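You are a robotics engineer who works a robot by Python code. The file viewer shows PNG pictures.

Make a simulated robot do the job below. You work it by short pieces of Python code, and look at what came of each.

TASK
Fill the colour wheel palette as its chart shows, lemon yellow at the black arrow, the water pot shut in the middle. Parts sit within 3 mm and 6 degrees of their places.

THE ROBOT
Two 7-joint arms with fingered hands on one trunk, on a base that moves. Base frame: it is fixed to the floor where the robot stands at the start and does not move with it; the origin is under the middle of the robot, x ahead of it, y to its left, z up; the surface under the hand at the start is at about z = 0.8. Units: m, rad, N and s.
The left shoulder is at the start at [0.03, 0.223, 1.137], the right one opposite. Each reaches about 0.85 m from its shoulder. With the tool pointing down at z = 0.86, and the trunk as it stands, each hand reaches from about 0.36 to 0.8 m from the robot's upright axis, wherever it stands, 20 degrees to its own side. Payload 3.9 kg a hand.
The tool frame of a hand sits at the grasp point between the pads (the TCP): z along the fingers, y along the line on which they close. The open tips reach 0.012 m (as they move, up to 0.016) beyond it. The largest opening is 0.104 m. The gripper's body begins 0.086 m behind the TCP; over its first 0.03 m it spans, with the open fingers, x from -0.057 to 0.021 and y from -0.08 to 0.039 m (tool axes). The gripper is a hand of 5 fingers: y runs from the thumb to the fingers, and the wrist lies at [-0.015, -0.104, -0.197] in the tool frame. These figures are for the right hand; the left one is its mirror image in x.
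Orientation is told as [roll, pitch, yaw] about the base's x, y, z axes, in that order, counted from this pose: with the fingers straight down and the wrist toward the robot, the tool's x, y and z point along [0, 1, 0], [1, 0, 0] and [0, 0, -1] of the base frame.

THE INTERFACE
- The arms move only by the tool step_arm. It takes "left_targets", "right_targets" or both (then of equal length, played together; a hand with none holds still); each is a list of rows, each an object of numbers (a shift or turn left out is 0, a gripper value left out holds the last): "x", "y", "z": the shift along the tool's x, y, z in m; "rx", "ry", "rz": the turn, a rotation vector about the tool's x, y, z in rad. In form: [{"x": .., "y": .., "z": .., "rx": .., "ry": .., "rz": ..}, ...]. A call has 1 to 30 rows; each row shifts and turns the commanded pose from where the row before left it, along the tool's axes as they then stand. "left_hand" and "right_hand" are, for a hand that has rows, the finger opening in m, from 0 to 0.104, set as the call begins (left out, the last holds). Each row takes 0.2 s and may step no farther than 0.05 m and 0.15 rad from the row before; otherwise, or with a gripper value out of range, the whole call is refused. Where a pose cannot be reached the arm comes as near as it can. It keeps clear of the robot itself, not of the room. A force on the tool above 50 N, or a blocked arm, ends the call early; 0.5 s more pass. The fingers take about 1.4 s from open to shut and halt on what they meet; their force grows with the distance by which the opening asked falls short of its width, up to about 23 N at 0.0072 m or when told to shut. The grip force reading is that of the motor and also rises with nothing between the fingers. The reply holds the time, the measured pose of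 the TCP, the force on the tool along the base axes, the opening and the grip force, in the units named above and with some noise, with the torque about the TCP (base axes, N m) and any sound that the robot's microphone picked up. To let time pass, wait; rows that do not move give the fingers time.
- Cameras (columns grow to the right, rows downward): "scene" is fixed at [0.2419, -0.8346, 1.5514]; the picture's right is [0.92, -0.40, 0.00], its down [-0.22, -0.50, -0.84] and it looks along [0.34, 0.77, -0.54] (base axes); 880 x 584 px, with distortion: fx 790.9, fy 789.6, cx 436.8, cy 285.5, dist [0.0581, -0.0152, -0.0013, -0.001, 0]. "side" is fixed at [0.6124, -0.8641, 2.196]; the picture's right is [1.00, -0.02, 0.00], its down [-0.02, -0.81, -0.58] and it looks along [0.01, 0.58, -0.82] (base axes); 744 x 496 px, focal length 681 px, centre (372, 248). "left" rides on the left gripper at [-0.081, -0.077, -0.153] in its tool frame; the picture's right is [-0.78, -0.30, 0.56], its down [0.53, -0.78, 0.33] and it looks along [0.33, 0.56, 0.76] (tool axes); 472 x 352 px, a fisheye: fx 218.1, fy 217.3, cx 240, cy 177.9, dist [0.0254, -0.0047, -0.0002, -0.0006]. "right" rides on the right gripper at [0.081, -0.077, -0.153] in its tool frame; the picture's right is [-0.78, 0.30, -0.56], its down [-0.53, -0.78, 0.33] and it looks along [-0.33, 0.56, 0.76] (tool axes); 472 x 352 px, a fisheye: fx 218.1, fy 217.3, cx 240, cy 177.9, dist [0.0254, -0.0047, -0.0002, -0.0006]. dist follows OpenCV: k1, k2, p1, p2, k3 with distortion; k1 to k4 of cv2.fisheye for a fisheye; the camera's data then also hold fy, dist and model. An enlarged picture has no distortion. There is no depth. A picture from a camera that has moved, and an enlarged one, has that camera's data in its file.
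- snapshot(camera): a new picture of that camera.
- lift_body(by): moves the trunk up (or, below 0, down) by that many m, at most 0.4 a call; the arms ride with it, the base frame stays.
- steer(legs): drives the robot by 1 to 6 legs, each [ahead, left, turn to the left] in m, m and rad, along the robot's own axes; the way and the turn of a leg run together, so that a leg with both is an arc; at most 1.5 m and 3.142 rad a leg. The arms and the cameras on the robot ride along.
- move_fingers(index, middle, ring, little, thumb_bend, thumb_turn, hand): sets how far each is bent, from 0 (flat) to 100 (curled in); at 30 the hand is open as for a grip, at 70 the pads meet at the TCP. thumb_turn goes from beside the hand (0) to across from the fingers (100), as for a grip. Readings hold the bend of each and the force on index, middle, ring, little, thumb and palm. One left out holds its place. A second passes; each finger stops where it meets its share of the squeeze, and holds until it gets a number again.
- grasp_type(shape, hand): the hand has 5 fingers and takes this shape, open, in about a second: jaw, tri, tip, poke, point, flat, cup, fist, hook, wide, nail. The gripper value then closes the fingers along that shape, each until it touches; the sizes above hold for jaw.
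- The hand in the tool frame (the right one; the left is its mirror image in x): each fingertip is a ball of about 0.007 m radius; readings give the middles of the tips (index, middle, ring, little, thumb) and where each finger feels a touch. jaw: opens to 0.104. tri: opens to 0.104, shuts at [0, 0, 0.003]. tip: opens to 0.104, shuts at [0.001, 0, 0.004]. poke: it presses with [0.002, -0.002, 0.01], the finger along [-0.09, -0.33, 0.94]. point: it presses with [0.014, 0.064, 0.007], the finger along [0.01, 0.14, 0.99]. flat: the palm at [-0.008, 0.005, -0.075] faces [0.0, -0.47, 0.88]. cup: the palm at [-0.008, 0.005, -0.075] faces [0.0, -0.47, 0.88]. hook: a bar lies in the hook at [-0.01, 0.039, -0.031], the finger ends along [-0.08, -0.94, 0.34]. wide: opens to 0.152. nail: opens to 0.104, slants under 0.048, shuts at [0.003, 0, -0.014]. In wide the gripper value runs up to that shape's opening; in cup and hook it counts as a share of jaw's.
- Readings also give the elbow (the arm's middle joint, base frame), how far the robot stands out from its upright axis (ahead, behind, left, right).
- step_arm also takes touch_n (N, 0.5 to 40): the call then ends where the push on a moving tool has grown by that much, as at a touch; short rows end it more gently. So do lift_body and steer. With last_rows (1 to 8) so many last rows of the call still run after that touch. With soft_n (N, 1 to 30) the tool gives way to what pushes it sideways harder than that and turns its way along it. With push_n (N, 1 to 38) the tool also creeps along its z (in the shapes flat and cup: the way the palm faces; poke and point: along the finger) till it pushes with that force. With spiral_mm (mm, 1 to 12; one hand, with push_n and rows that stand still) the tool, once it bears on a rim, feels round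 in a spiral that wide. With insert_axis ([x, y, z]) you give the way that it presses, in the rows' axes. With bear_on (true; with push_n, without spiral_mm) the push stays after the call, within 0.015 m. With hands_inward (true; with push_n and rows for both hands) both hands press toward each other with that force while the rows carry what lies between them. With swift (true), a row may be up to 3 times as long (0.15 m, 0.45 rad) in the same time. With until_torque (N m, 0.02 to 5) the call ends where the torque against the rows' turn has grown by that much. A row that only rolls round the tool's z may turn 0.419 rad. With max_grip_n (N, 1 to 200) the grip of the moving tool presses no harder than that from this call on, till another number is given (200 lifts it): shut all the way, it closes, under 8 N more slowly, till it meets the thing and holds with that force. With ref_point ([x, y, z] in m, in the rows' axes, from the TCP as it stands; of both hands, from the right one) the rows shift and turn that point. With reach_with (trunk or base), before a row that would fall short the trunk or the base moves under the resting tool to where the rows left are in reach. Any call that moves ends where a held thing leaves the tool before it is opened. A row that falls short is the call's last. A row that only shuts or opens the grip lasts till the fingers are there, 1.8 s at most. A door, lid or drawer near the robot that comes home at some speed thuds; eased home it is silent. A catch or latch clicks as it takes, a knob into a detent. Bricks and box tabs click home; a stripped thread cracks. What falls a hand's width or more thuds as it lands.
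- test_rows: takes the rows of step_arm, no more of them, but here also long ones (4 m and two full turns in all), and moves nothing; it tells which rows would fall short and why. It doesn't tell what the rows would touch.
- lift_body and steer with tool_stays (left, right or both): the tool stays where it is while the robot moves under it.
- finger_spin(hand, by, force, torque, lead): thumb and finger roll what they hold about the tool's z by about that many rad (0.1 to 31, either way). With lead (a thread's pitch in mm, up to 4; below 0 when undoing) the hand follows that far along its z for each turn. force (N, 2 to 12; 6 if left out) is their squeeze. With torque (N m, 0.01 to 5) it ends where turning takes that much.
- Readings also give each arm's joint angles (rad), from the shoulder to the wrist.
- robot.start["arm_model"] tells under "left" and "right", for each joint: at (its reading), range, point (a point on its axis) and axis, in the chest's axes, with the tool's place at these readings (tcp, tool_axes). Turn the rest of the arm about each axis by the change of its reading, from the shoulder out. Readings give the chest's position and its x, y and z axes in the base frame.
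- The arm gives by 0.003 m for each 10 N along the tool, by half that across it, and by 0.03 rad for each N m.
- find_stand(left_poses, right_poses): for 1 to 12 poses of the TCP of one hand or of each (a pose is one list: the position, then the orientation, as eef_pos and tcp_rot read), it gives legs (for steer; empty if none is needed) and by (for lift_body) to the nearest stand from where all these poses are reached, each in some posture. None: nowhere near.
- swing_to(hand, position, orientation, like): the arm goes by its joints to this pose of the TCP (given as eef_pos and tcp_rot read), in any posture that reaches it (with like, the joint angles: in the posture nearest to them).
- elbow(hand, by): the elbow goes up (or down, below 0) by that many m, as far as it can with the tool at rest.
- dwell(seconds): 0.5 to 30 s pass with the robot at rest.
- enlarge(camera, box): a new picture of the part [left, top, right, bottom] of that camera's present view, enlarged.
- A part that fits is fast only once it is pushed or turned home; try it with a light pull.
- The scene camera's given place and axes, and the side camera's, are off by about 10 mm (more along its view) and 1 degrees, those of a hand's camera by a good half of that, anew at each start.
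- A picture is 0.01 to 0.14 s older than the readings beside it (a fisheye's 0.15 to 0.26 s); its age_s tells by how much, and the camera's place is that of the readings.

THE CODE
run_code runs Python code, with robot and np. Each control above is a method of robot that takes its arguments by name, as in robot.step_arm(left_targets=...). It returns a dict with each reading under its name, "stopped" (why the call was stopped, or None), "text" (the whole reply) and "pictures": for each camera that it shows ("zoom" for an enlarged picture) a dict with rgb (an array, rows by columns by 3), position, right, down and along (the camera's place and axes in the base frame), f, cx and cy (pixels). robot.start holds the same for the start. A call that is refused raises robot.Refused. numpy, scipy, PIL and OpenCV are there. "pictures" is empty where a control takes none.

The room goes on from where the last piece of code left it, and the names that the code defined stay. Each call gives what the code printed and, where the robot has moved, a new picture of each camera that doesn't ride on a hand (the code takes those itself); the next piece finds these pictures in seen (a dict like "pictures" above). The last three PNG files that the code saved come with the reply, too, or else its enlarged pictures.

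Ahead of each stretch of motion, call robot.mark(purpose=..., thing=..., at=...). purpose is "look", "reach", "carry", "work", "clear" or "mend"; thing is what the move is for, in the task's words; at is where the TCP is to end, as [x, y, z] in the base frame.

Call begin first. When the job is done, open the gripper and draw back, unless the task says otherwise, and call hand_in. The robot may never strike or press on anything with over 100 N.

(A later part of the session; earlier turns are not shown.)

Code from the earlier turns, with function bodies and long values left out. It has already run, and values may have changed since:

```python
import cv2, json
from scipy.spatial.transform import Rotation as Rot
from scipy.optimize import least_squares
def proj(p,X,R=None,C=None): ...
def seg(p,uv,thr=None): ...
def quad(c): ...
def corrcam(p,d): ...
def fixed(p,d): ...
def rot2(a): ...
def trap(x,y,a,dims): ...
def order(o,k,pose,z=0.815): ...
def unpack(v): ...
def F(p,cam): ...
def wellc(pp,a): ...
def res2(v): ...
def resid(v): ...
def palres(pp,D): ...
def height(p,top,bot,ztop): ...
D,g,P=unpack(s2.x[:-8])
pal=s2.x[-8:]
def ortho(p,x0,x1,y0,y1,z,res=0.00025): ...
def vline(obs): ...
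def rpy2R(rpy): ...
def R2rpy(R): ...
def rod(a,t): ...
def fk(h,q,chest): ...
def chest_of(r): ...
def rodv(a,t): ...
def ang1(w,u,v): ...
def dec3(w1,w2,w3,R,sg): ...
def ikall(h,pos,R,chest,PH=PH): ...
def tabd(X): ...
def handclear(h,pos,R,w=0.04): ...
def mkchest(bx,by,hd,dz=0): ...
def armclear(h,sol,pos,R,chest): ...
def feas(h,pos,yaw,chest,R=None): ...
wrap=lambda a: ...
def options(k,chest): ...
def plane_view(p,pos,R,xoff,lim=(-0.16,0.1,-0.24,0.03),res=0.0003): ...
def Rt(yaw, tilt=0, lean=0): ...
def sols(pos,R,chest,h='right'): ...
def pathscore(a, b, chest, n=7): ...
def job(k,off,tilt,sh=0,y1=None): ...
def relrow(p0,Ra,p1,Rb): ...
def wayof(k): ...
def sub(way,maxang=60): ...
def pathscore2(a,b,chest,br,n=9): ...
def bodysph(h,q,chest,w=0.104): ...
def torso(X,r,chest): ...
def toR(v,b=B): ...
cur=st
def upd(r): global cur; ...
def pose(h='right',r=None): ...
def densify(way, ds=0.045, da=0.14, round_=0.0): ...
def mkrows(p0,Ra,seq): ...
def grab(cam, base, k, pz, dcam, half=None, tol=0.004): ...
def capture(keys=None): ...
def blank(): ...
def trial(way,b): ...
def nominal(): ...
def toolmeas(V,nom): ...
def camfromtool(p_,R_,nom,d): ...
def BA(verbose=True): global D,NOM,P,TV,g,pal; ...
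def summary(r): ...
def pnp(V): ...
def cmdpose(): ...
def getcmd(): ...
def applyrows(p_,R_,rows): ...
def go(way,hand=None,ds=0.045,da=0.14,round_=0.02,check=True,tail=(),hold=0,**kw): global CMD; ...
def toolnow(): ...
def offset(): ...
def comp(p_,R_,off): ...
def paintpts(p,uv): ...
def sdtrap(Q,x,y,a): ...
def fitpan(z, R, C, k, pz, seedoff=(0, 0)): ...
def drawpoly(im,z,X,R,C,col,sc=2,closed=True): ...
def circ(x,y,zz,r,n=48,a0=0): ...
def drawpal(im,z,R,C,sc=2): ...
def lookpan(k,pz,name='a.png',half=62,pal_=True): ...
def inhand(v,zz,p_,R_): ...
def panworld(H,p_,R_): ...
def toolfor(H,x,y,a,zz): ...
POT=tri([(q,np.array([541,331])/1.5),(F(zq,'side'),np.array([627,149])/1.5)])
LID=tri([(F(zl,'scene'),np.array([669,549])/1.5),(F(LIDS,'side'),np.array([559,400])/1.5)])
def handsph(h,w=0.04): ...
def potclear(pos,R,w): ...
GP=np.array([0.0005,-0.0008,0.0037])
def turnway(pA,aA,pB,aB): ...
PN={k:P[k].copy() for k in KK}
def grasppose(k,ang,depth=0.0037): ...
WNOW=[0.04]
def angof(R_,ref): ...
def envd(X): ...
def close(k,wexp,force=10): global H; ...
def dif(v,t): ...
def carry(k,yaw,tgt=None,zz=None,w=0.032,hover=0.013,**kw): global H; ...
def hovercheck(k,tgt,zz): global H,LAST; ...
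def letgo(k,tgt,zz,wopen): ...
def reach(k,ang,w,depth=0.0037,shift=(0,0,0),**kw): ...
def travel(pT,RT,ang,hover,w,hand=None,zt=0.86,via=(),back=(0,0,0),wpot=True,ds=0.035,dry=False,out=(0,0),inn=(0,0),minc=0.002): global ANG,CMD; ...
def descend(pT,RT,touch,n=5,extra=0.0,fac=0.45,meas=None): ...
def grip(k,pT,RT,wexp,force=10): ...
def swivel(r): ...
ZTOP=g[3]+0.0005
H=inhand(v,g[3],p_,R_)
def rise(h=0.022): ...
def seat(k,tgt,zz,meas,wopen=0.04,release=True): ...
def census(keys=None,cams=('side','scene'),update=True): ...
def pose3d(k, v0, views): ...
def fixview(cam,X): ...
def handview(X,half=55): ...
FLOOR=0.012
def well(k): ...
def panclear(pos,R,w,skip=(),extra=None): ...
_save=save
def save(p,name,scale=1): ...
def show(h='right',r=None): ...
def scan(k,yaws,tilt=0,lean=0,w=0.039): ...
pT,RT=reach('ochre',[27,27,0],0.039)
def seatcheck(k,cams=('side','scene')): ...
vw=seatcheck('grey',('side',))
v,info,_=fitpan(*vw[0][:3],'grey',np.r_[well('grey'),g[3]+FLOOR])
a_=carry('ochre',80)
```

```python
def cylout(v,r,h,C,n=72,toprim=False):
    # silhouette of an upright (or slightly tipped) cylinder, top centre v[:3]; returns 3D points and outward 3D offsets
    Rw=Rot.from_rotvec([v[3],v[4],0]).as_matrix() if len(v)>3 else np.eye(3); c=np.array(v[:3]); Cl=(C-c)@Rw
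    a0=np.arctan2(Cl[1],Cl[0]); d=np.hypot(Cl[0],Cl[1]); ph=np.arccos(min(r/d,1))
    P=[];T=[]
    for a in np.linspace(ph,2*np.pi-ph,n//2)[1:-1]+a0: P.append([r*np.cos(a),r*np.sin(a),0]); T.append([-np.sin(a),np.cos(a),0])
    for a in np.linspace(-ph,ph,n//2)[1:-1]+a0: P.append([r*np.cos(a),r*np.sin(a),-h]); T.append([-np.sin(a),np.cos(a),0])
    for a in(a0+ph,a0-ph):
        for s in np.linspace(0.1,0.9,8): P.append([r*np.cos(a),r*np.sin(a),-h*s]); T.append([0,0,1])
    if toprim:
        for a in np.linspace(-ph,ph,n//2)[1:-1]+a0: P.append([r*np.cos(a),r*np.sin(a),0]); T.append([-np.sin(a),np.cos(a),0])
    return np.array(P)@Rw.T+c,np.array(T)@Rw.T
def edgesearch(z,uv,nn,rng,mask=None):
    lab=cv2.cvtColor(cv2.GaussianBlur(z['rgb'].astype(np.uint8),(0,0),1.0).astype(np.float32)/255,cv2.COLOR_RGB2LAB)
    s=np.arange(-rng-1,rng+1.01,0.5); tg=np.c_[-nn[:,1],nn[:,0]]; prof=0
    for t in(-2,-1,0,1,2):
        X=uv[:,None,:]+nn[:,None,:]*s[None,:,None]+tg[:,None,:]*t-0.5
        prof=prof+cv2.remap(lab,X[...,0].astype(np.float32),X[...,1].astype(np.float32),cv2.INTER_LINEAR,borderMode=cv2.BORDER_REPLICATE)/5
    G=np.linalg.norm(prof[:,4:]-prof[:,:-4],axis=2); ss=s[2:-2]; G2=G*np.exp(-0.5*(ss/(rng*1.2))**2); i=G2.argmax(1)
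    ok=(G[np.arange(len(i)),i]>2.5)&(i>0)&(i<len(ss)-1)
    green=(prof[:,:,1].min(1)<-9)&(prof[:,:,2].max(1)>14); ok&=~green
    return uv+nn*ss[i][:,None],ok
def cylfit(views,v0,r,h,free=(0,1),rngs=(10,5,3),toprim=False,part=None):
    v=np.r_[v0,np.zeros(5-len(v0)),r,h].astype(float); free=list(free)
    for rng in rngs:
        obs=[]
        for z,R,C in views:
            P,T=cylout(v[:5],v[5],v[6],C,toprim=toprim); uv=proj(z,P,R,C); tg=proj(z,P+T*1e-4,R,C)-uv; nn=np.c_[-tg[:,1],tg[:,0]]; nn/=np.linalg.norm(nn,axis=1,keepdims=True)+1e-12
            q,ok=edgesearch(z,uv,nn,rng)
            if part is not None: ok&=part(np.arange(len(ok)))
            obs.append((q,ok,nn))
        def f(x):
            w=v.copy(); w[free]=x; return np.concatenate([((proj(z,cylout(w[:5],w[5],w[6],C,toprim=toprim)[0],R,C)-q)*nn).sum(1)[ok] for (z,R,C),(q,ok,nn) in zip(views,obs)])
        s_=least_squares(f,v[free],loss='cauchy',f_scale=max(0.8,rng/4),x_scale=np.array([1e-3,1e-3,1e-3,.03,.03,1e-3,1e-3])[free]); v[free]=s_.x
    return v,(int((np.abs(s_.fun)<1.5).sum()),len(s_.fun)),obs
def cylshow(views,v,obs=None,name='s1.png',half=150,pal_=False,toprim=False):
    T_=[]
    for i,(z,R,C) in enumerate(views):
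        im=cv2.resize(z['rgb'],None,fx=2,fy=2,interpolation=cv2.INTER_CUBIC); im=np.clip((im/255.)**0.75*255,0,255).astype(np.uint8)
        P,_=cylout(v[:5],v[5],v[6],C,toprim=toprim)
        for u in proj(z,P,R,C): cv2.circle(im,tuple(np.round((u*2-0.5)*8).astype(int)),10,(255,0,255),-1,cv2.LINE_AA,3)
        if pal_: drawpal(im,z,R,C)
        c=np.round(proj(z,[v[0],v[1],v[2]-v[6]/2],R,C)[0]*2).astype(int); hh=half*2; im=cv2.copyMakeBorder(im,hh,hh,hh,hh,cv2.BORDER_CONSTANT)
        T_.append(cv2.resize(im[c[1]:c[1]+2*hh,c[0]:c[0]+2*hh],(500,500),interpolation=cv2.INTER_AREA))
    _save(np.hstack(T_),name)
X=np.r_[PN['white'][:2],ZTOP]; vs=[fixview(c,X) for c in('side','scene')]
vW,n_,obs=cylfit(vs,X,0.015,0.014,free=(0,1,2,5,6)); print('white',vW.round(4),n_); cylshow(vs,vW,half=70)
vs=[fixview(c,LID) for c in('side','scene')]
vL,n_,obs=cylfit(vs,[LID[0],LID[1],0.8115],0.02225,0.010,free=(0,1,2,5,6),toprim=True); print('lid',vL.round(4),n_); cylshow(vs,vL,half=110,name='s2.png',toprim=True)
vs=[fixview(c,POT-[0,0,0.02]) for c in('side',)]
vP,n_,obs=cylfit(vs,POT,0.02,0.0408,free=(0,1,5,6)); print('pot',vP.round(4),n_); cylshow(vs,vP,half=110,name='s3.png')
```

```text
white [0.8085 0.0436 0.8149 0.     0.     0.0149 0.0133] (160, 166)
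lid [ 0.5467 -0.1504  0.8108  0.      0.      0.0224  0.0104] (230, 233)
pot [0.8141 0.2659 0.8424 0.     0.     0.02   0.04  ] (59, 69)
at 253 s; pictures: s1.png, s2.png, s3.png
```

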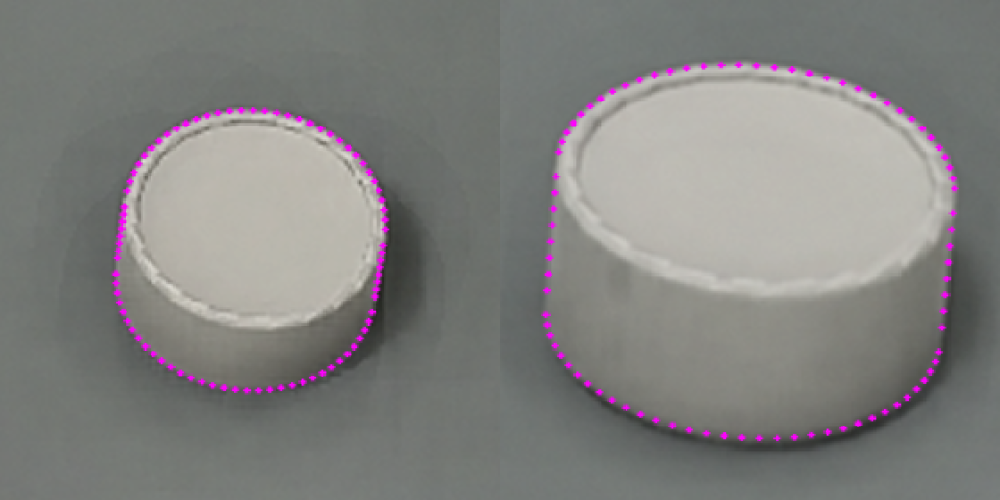

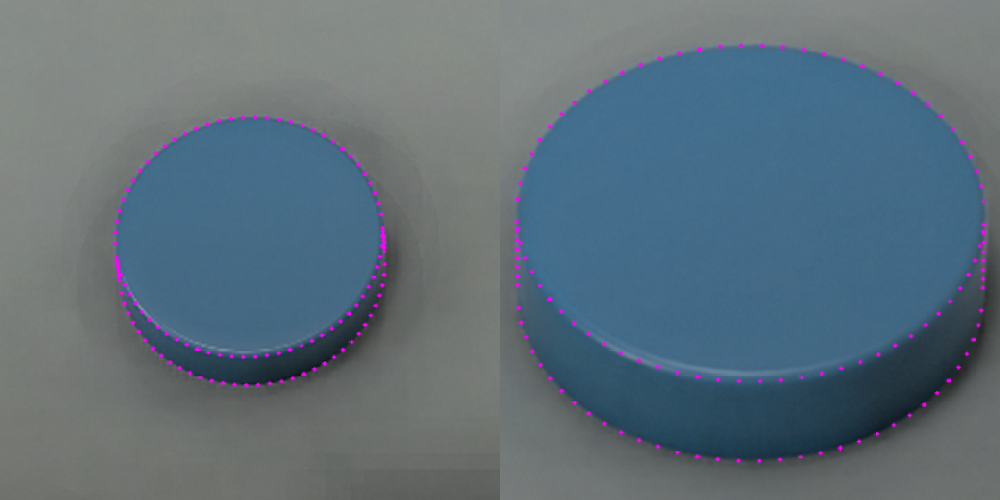

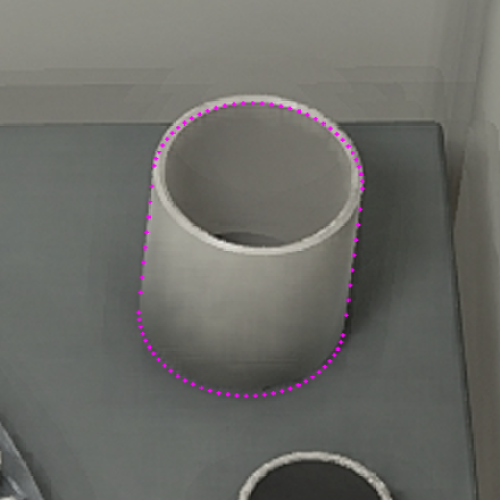

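```python
_fitpan=fitpan
def fitpan(z,R,C,k,pz,seedoff=(0,0)):
    if k!='white': return _fitpan(z,R,C,k,pz,seedoff)
    v,n_,obs=cylfit([(z,R,C)],[pz[0],pz[1],pz[3]-0.0002],0.0149,0.0133,free=(0,1),rngs=(8,4,3)); return np.r_[v[:2],pz[2]],n_,None
PN['white'][:2]=vW[:2]
scan('white',[45,55,60,65,70,75,80,85,90],27)
```

```text
white 45 pick (np.float64(50.9), 'lemon') wall 6 pot 144 | place (np.float64(3.2), 'lgreen') wall 66
white 55 pick (np.float64(43.4), 'lemon') wall 6 pot 147 | place (np.float64(4.3), 'dgreen') wall 73
white 60 pick (np.float64(39.7), 'lemon') wall 7 pot 150 | place (np.float64(4.9), 'dgreen') wall 75
white 65 pick (np.float64(37.2), 'lemon') wall 8 pot 151 | place (np.float64(5.8), 'dgreen') wall 77
white 70 pick (np.float64(38.7), 'lemon') wall 9 pot 152 | place (np.float64(4.4), 'ochre') wall 80
white 75 pick (np.float64(40.5), 'lemon') wall 10 pot 153 | place (np.float64(2.6), 'ochre') wall 83
white 80 pick (np.float64(41.7), 'palette') wall 12 pot 154 | place (np.float64(1.2), 'ochre') wall 84
white 85 pick (np.float64(39.8), 'palette') wall 13 pot 156 | place (np.float64(0.1), 'ochre') wall 86
white 90 pick (np.float64(38.2), 'palette') wall 15 pot 159 | place (np.float64(-0.5), 'ochre') wall 88
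at 253 s; pictures: none, as the robot has not moved
```

```python
pT,RT=reach('white',[80,27,0],0.039)
```

```text
fixed cameras: {'white': None}
   path rows 8 wall mm 12 at [0.807 0.045 0.843] pot mm 123
t 255.8  pos [0.8086, 0.0451, 0.8355] F [0.2, -0.1, 0.3] w 0.0392 ff [0.0, 0.0, 0.0, 0.1, 0.0, 0.1] elb z 1.1499
   rows 9 meas-cmd mm [ 1.2  0.5 -0.9] deg [-0.36  0.25 -0.07]
   from hover: pan off its mapped place [-0.8  0.6  0. ] (84, 84)
at 256 s; pictures: scene, side, m.png
```

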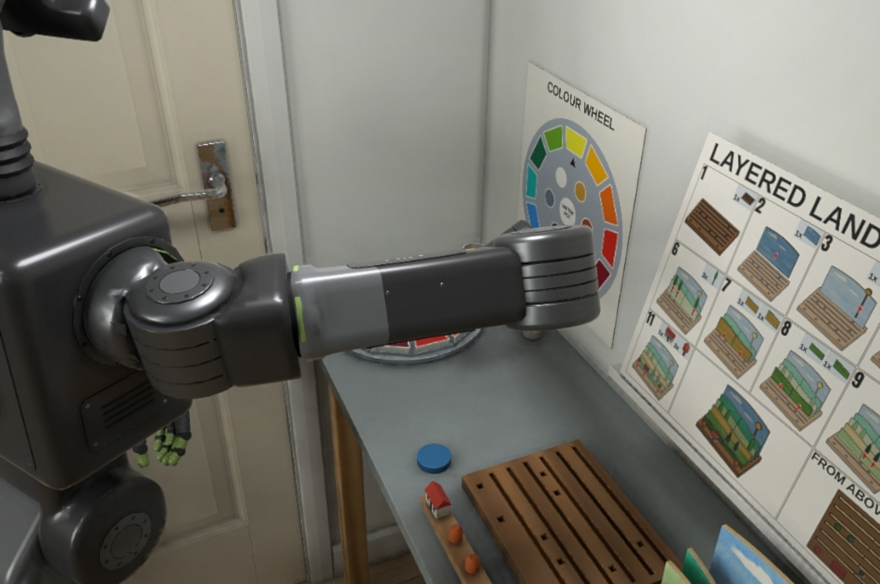

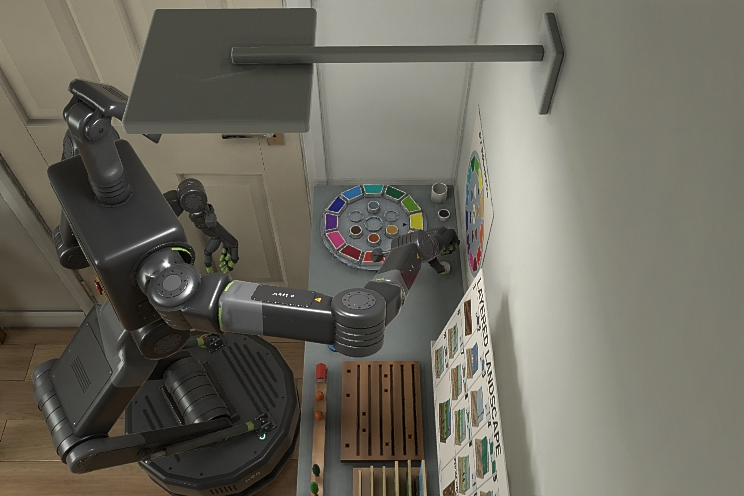

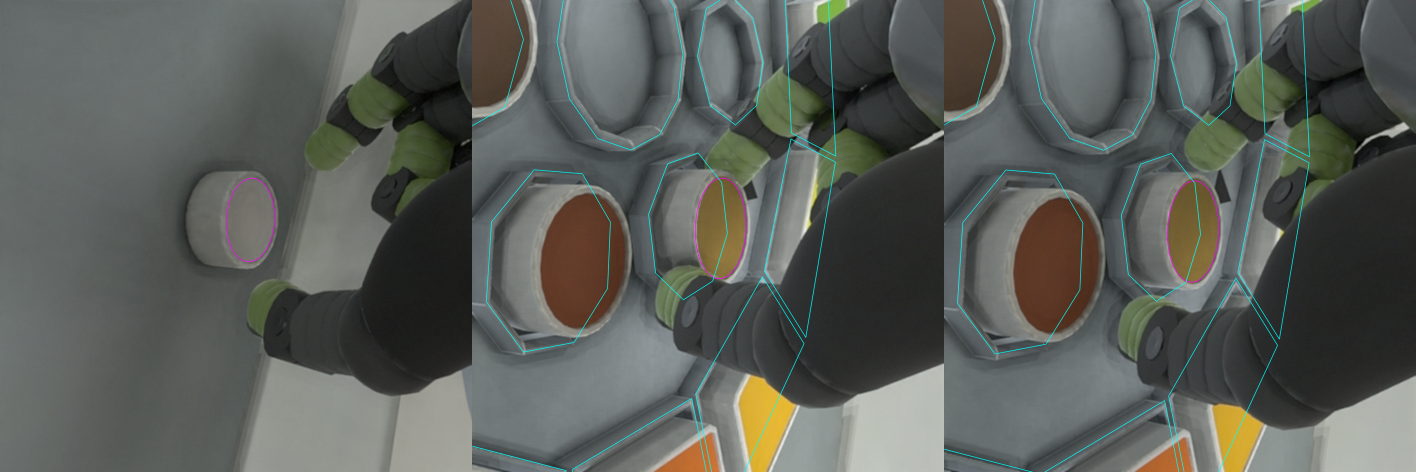

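```python
PV=[fixview('side',POT-[0,0,0.02]),handview(POT-[0,0,0.02],45)]
v,info,_=fitpan(*fixview('side',np.r_[well('ochre')[:2],0.827]),'ochre',np.r_[well('ochre'),g[3]+FLOOR]); print('ochre at seat height',dif(v,well('ochre')),info)
grip('white',pT,RT,0.0265)
a_=carry('white',63)
print(H['t'],cur['right_touch'])
```

```text
ochre at seat height [0.7 0.4 0. ] (156, 156, 0.24)
t 257.2  pos [0.8055, 0.0434, 0.816] F [0.8, 0.1, -0.4] w 0.0392 ff [0.0, 0.0, 0.1, 0.1, 0.0, 0.0] elb z 1.1369
   rows 6 meas-cmd mm [-1.6 -0.9  0.5] deg [-0.03  0.35 -0.09]
   grasp err (tool mm) [ 0.9 -0.8 -0.8]
t 258.8  pos [0.8057, 0.0432, 0.8162] F [0.1, 0.3, 0.6] w 0.0255 ff [8.9, 0.0, 0.1, 0.1, 8.8, 0.0] elb z 1.1369
   rows 1 meas-cmd mm [-1.4 -1.1  0.7] deg [ 0.06  0.22 -0.09]
   pan moved [ 0.2 -0.2  0. ] (44, 63) in hand [-1.9 -0.   1.8] touch [[-0.0001, 0.0151, 0.0037], None, None, None, [0.001, -0.0143, 0.0023]]
   path rows 10 wall mm 12 at [0.807 0.044 0.824] pot mm 94
t 261.9  pos [0.6829, 0.2026, 0.8383] F [-0.3, 0.2, -0.3] w 0.0252 ff [8.9, 0.1, 0.0, 0.0, 8.8, 0.0] elb z 1.1252
   rows 11 meas-cmd mm [-0.7 -0.9 -2.6] deg [-0.17  0.18  0.03]
   slip [-0.3 -0.1  0. ] (43, 59) off well [-1.  -0.6  0.1] z 0.8379
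[-0.0017 -0.0002  0.0017] [[-0.0001, 0.0156, 0.0047], None, None, None, [-0.0003, -0.0149, 0.003]]
at 262 s; pictures: scene, side, m.png
```

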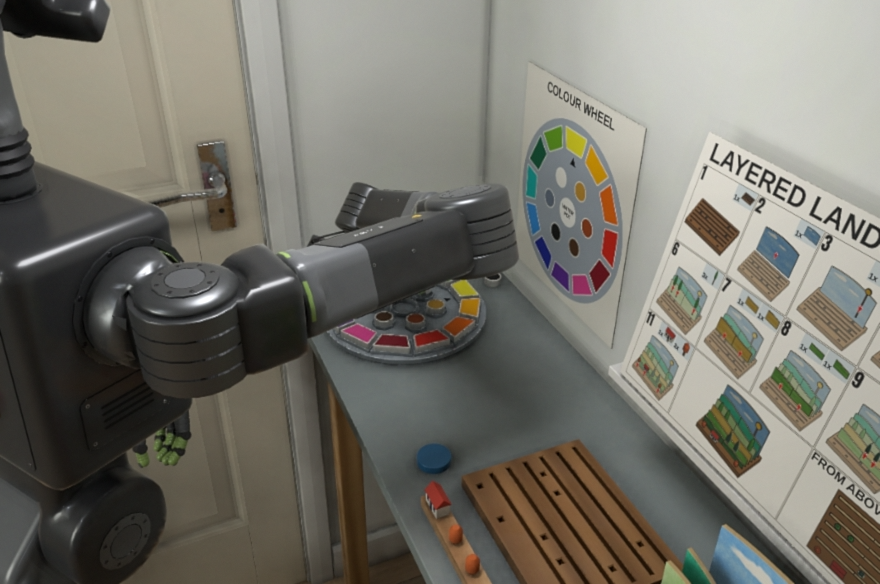

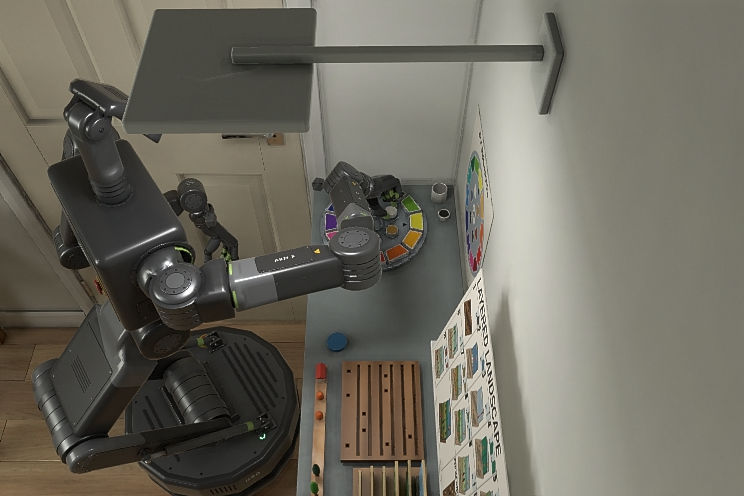

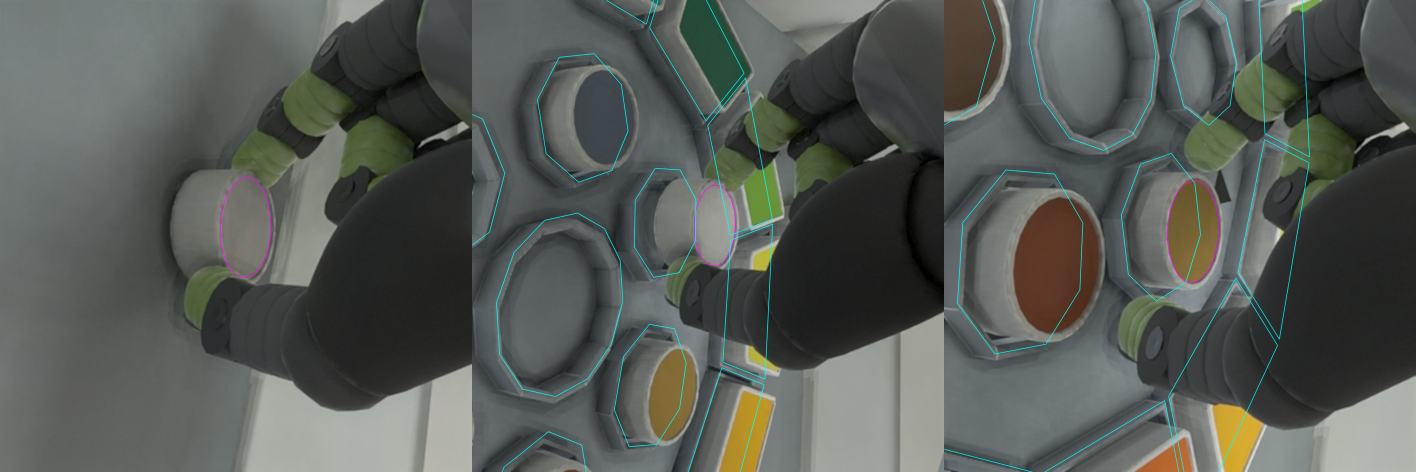

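```python
(p_,R_),_=toolnow(); pw=panworld(H,p_,R_); X=np.array([pw[0],pw[1],pw[3]])
vs=[fixview('side',X),handview(X,50)]
v,n_,obs=cylfit(vs,X-[0,0,0.0002],0.0149,0.0133,free=(0,1,2),rngs=(8,4,3)); print(X,v[:3],n_, 'in hand',(R_.T@(v[:3]+[0,0,0.0002]-p_)*1000).round(1)); cylshow(vs,v,half=130,pal_=True)
```

```text
[0.6848 0.2018 0.8379] [0.6841 0.2019 0.8384] (87, 121) in hand [-1.4 -0.5  0.8]
at 262 s; pictures: s1.png
```

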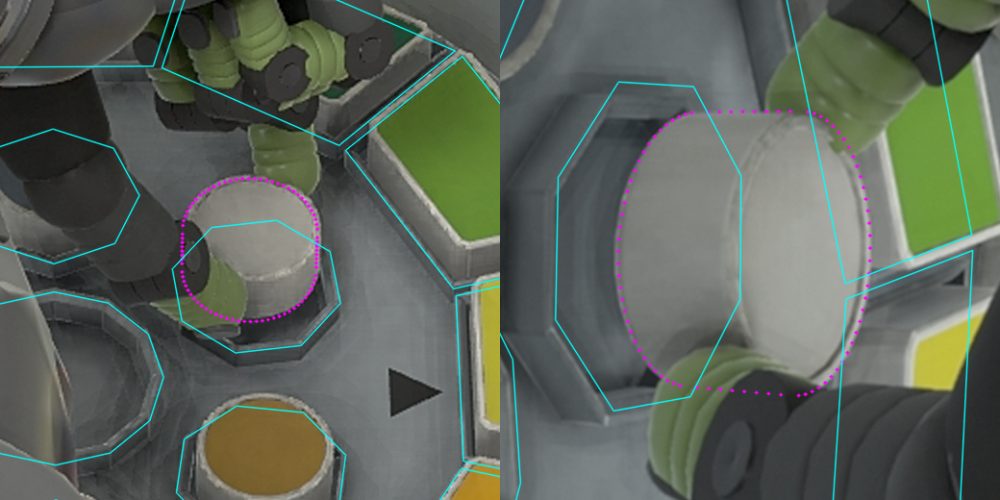

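```python
H['t']=np.array([-0.0014,-0.0003,0.0009])
seat('white',a_[0],a_[1],(p_,R_),wopen=0.039)
```

```text
t 263.3  pos [0.6841, 0.2029, 0.8287] F [-0.1, -0.1, 0.5] w 0.0248 ff [9.5, 0.1, 0.0, 0.1, 9.1, 0.0] elb z 1.1225
   rows 6 meas-cmd mm [-0.7 -0.8  0.5] deg [-0.12  0.08  0.07]
   at seat: off [ 0.6 -1.2  0. ] above seat 0.8 mm (36, 47) slip [0.8 0.  0. ]
t 264.9  pos [0.6843, 0.2029, 0.8284] F [0.1, 0.3, 0.6] w 0.0392 ff [0.0, 0.0, 0.0, 0.0, 0.1, 0.0] elb z 1.1225
   rows 1 meas-cmd mm [-0.5 -0.8  0.2] deg [-0.12  0.08  0.07]
   released: off [ 1.1 -1.5  0. ] (57, 61)
at 265 s; pictures: scene, side, m.png
```

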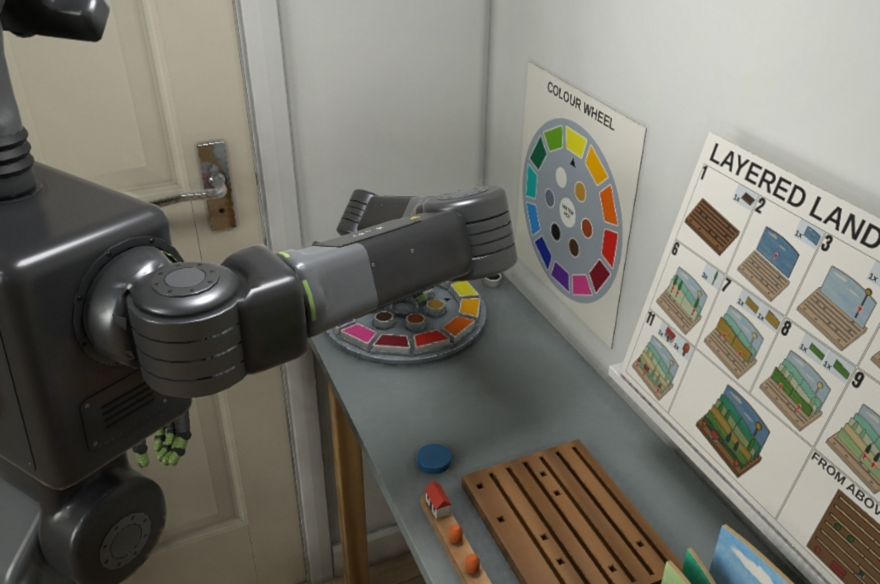

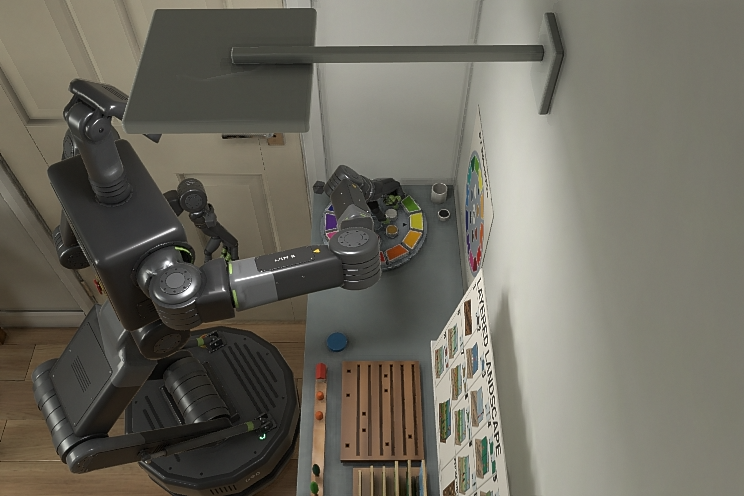

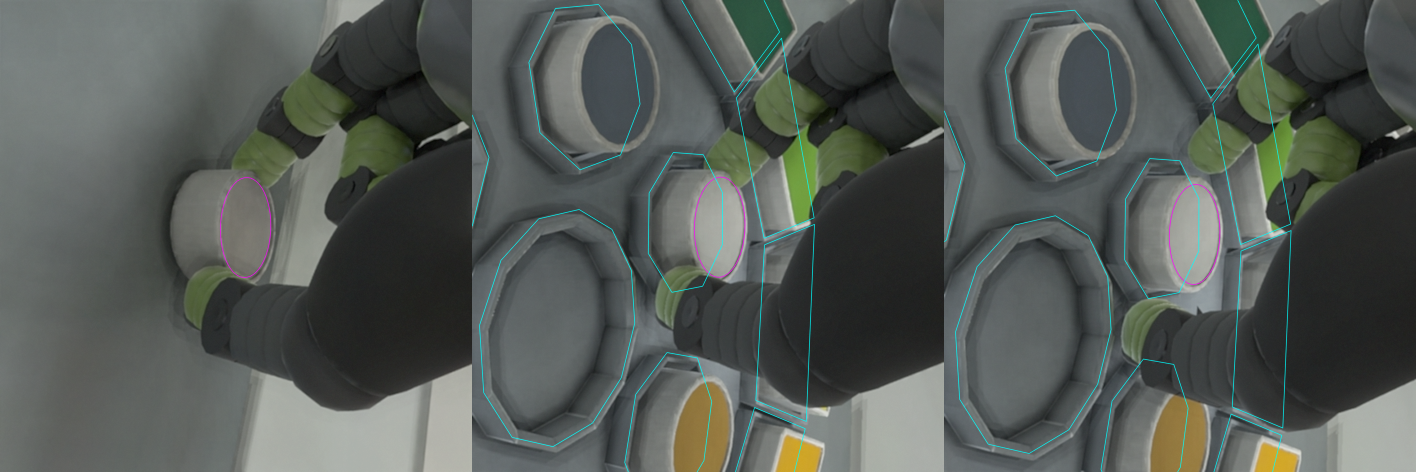

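```python
vP,n_,obs=cylfit(PV,POT,0.0202,0.0408,free=(0,1,2,5,6),rngs=(4,3,2)); print('pot',vP.round(4),n_); cylshow(PV,vP,half=130,name='s1.png',toprim=True)
z,R,C=handview([pal[0],pal[1],0.816],42); im=cv2.resize(z['rgb'],None,fx=2,fy=2,interpolation=cv2.INTER_CUBIC); im=np.clip((im/255.)**0.7*255,0,255).astype(np.uint8)
for rr,zz,col in[(0.0217,0.819,(255,0,255)),(0.0217,0.8136,(255,255,0))]: drawpoly(im,z,circ(pal[0],pal[1],zz,rr,12,pal[2]),R,C,col)
drawpal(im,z,R,C); _save(im,'s2.png')
blank()
```

```text
pot [0.8145 0.2689 0.8415 0.     0.     0.02   0.0407] (113, 121)
at 265 s; pictures: s1.png, s2.png, z.png
```

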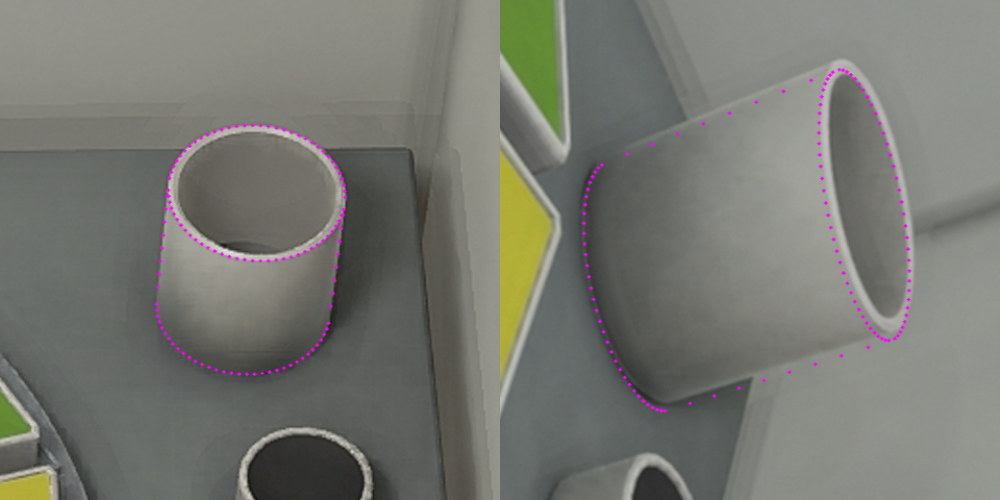

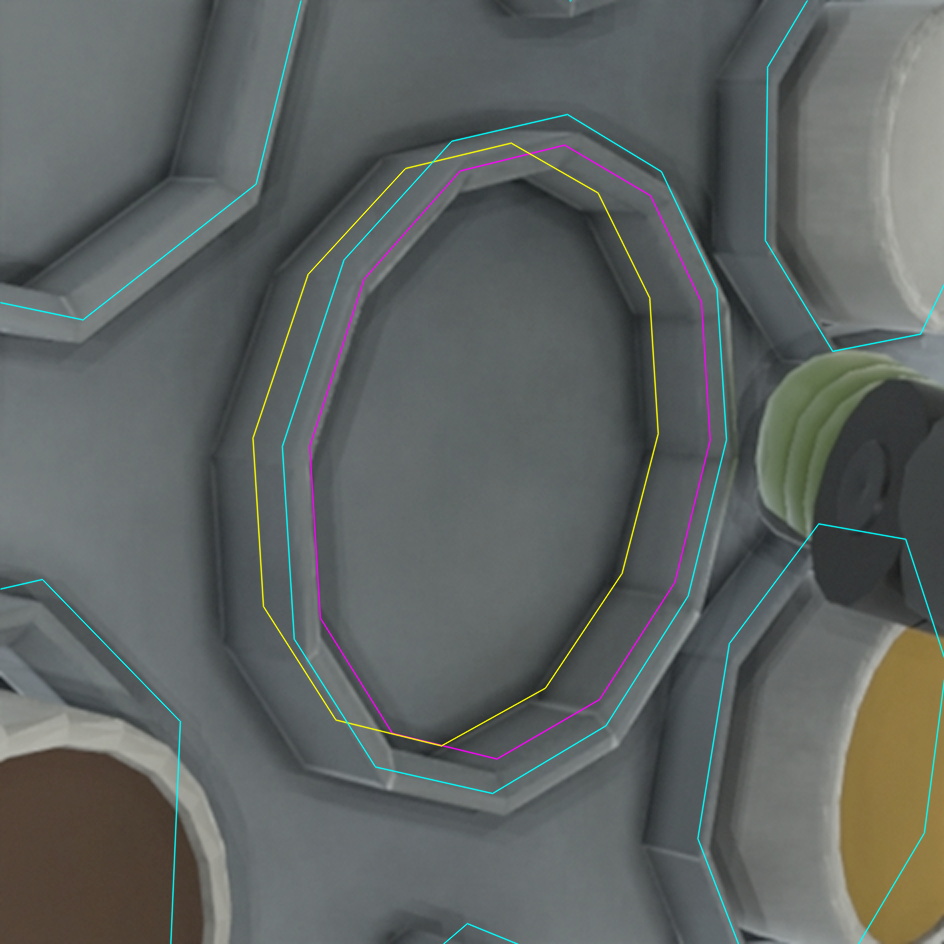

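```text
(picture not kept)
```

```python
POT=np.array([0.8146,0.2685,0.8418])
def potpose(ang,depth=0.010):
    RT=Rt(*ang); return POT-[0,0,depth]-RT@GP,RT
for lean in(0,5):
  for tilt in(20,27,33,40):
    print('lean',lean,'tilt',tilt,' '.join('%d:%.0f/%.0f'%(y,1000*handclear('right',*potpose([y,tilt,lean]),0.051),panclear(*potpose([y,tilt,lean]),0.051)[0]) for y in range(50,125,10)))
for lean in(0,4):
  for tilt in(27,33,40):
    print('black lean',lean,'tilt',tilt,' '.join('%d:%.0f'%(y,1000*handclear('right',*grasppose('black',[y,tilt,lean]),0.039)) for y in range(60,135,10)))
```

```text
lean 0 tilt 20 50:-2/23 60:-2/22 70:-0/18 80:2/15 90:5/13 100:10/13 110:-4/14 120:-24/16
lean 0 tilt 27 50:2/23 60:5/22 70:7/18 80:10/15 90:13/13 100:17/13 110:18/14 120:-4/16
lean 0 tilt 33 50:-2/23 60:3/21 70:9/18 80:12/15 90:16/13 100:20/13 110:22/14 120:12/16
lean 0 tilt 40 50:-6/24 60:-0/21 70:7/18 80:11/15 90:16/13 100:21/13 110:22/14 120:17/16
lean 5 tilt 20 50:1/22 60:1/20 70:2/15 80:3/12 90:6/11 100:9/11 110:-13/12 120:-36/15
lean 5 tilt 27 50:7/22 60:8/19 70:9/15 80:11/12 90:14/11 100:17/11 110:8/13 120:-17/16
lean 5 tilt 33 50:3/22 60:8/19 70:12/15 80:15/13 90:19/11 100:22/11 110:20/13 120:-1/16
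lean 5 tilt 40 50:-1/22 60:5/19 70:11/15 80:14/13 90:19/11 100:22/11 110:20/13 120:15/16
black lean 0 tilt 27 60:-4 70:-2 80:1 90:4 100:8 110:9 120:-13 130:-36
black lean 0 tilt 33 60:2 70:4 80:7 90:11 100:15 110:15 120:3 130:-21
black lean 0 tilt 40 60:9 70:12 80:15 90:19 100:20 110:15 120:11 130:-6
black lean 4 tilt 27 60:-2 70:-0 80:2 90:5 100:8 110:1 120:-23 130:-47
black lean 4 tilt 33 60:4 70:6 80:8 90:11 100:15 110:14 120:-7 130:-33
black lean 4 tilt 40 60:11 70:14 80:16 90:19 100:18 110:14 120:10 130:-18
at 265 s; pictures: none, as the robot has not moved
```

```python
angP=[88,28,0]; pT,RT=potpose(angP)
robot.mark(purpose='reach',thing='water pot',at=pT.round(4).tolist())
rise(0.02)
travel(pT,RT,angP,0.024,0.051,hand=0.051,zt=0.872); WNOW[0]=0.051
vs=[fixview('side',POT-[0,0,0.02]),handview(POT-[0,0,0.02],60)]
v,n_,obs=cylfit(vs[1:],POT,0.02,0.040,free=(0,1),rngs=(8,4,3),toprim=True); print('pot from hover',((v[:3]-POT)*1000).round(1),n_); cylshow(vs,v,half=180,toprim=True)
```

```text
t 265.7  pos [0.683, 0.203, 0.8471] F [0.7, 0.4, -0.3] w 0.0392 ff [0.1, 0.0, 0.0, 0.0, 0.0, 0.0] elb z 1.135
   rows 2 meas-cmd mm [-1.8 -0.7 -1.1] deg [-0.12  0.08  0.07]
   path rows 7 wall mm 13 at [0.813 0.269 0.866] pot mm 10
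t 267.5  pos [0.8142, 0.2694, 0.8592] F [0.4, -0.7, 0.2] w 0.0498 ff [0.0, 0.0, 0.1, 0.0, 0.0, 0.1] elb z 1.0997
   rows 8 meas-cmd mm [ 0.9  0.1 -0.1] deg [ 0.    0.04 -0.17]
pot from hover [-1.1 -0.4  0. ] (75, 82)
at 268 s; pictures: scene, side, s1.png
```

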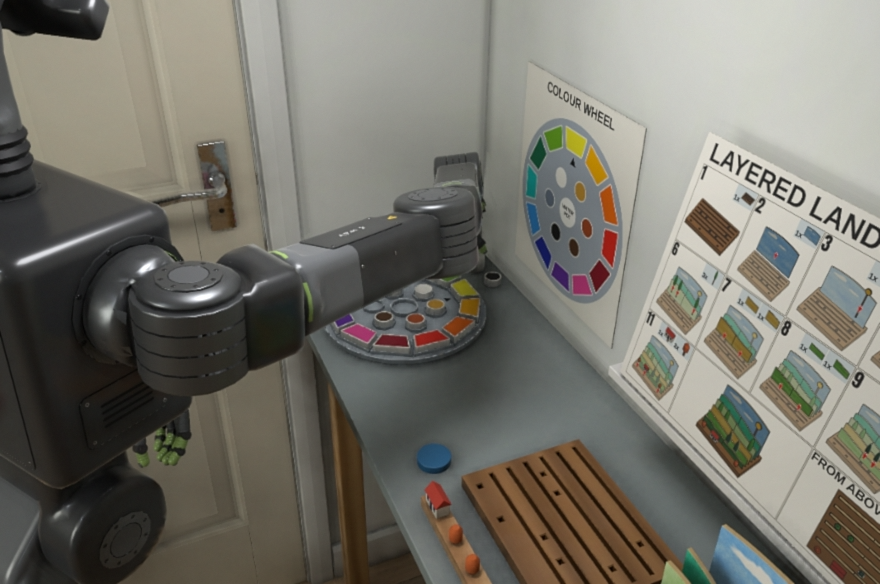

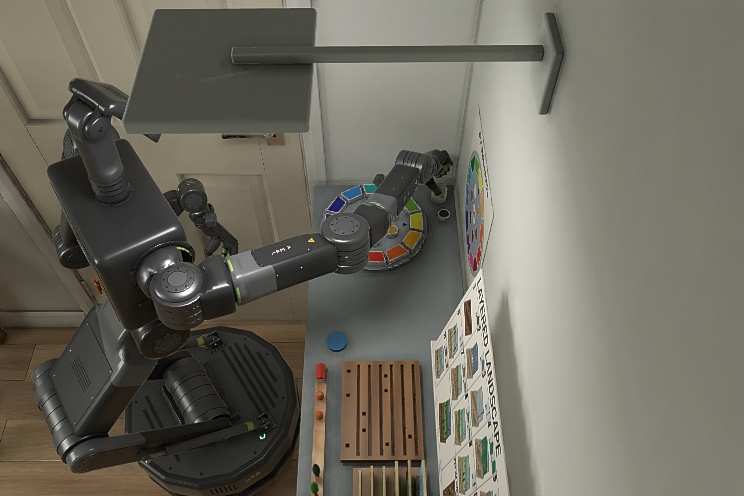

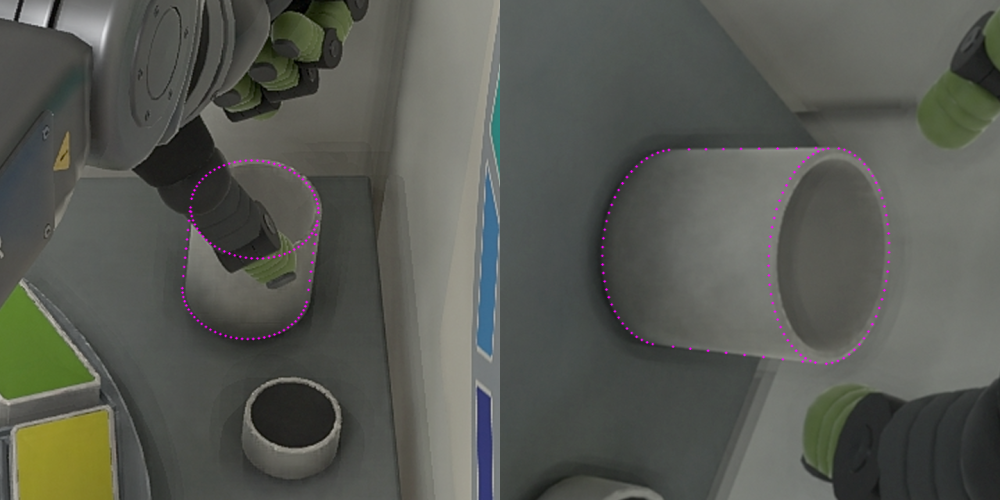

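```python
pT=pT+[-0.0004,-0.0002,0]
r=descend(pT,RT,4,extra=0.0005); assert not r['stopped'],'touch'
p_,R_=toolnow()[0]; print('   grasp err (tool mm)',(RT.T@(p_-pT)*1000).round(1))
r=go([],hand=0.0,hold=1,max_grip_n=10,check=False); WNOW[0]=0; print(r['right_touch'])
(p_,R_),_=toolnow()
vs=[fixview('side',POT-[0,0,0.02]),handview(POT-[0,0,0.02],60)]
v,n_,obs=cylfit(vs,POT,0.02,0.040,free=(0,1,2,3,4),rngs=(8,4,3),toprim=True); print('pot',((v[:3]-POT)*1000).round(1),np.degrees(v[3:5]).round(1),n_,'in hand',(R_.T@(v[:3]-p_)*1000).round(1)); cylshow(vs,v,half=180,toprim=True)
```

```text
t 269.1  pos [0.8146, 0.2702, 0.8344] F [0.7, -0.8, 0.4] w 0.0498 ff [0.1, 0.0, 0.0, 0.0, 0.0, 0.0] elb z 1.0862
   rows 6 meas-cmd mm [ 1.9  1.3 -0.6] deg [-0.02  0.15  0.24]
   grasp err (tool mm) [-0.4  0.6  2. ]
t 270.2  pos [0.8147, 0.2703, 0.8345] F [-0.3, -0.2, -0.4] w 0.0344 ff [7.5, 0.0, 0.0, 0.1, 7.4, 0.0] elb z 1.0874
   rows 1 meas-cmd mm [ 2.   1.4 -0.5] deg [0.04 0.09 0.24]
[[0.0003, 0.0201, 0.0042], None, None, None, [0.0003, -0.0196, 0.0033]]
pot [0.2 1.4 0.8] [-2.   0.8] (148, 180) in hand [-4.5  0.1 -7.5]
at 270 s; pictures: scene, side, s1.png
```

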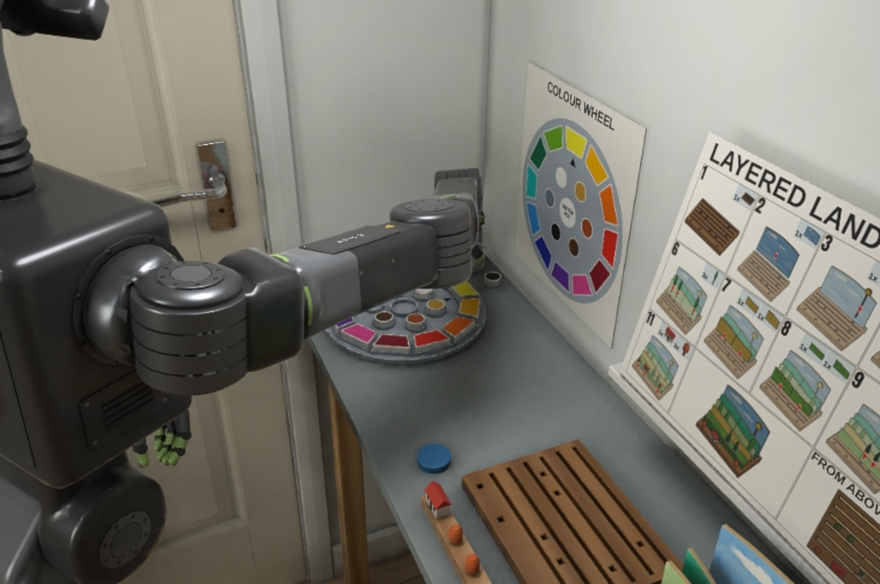

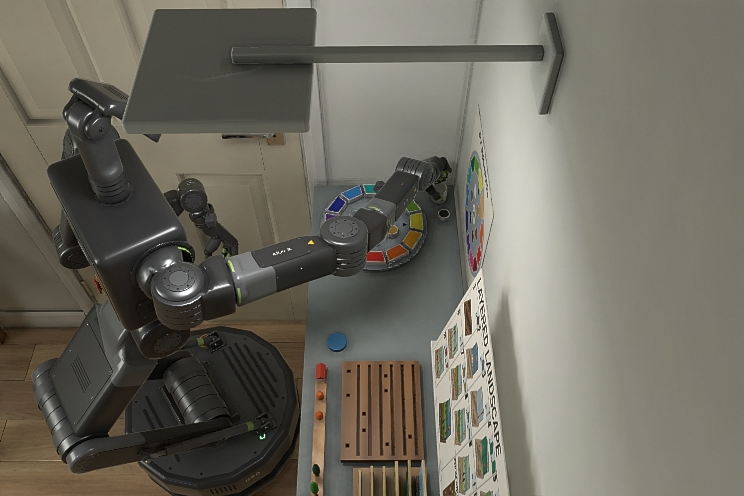

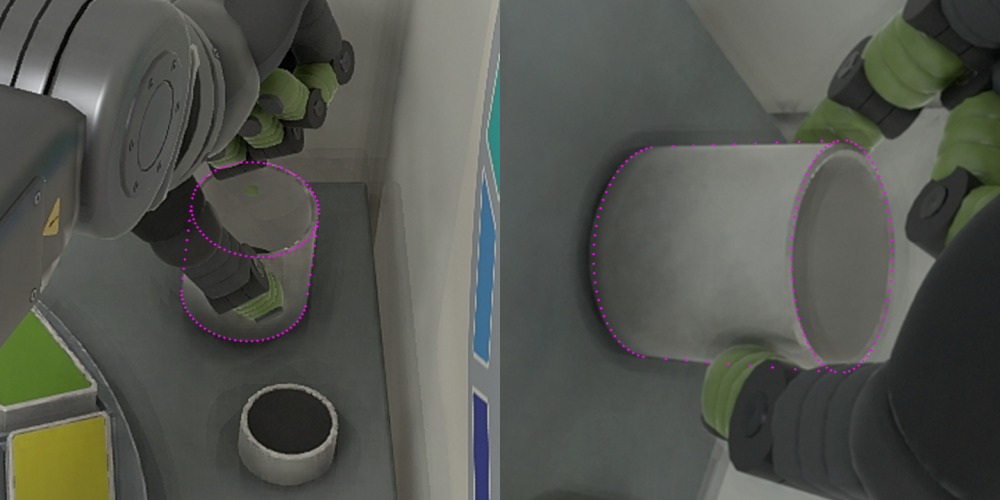

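```python
HP=dict(t=R_.T@(v[:3]-p_),u=R_.T@Rot.from_rotvec([v[3],v[4],0]).apply([0,0,1]))
POTH=0.040; ZPT=0.8016+FLOOR+POTH
def uprightR(RT,u):
    w=RT@u; return Rot.from_rotvec(np.cross(w,[0,0,1])).as_matrix()@RT
def heldfit(Hh,r,h,cams=('side','hand'),half=60,free=(0,1,2,3,4),name='s1.png',hs=180,toprim=True,rngs=(8,4,3)):
    (p_,R_),_=toolnow(); X=p_+R_@Hh['t']; u=R_@Hh['u']; v0=np.r_[X,-u[1],u[0]]
    vs=[handview(X-[0,0,h/2],half) if c=='hand' else fixview(c,X-[0,0,h/2]) for c in cams]
    v,n_,obs=cylfit(vs,v0,r,h,free=free,rngs=rngs,toprim=toprim); u2=Rot.from_rotvec([v[3],v[4],0]).apply([0,0,1])
    print('   held: top',v[:3].round(4),'bottom',(v[:3]-u2*h).round(4),'tip deg',np.degrees(v[3:5]).round(1),'slip',((v[:3]-X)*1000).round(1),n_)
    cylshow(vs,v,half=hs,toprim=toprim,pal_=True,name=name); return dict(t=R_.T@(v[:3]-p_),u=R_.T@u2),(p_,R_),v,vs
RT=Rt(*angP); pT=np.r_[pal[:2],ZPT]-RT@HP['t']
robot.mark(purpose='carry',thing='water pot',at=pT.round(4).tolist())
travel(pT,RT,angP,0.017,0.04,zt=0.88,wpot=False,ds=0.028)
HP2,meas,v,vs=heldfit(HP,0.02,POTH)
print(cur['right_touch'])
```

```text
path rows 11 wall mm 14 at [0.813 0.269 0.843] pot mm -2
t 272.8  pos [0.6412, 0.1762, 0.8619] F [0.4, -0.6, 0.0] w 0.0329 ff [8.9, 0.0, 0.0, 0.0, 9.1, 0.0] elb z 1.1414
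   rows 12 meas-cmd mm [ 1.5 -1.1  0. ] deg [0.06 0.04 0.35]
   held: top [0.6411 0.1769 0.8703] bottom [0.6402 0.1748 0.8303] tip deg [-3.   1.3] slip [ 0.1  0.7 -0.7] (118, 184)
[[0.0002, 0.0201, 0.0039], None, None, None, [0.0011, -0.0204, 0.003]]
at 273 s; pictures: scene, side, s1.png
```

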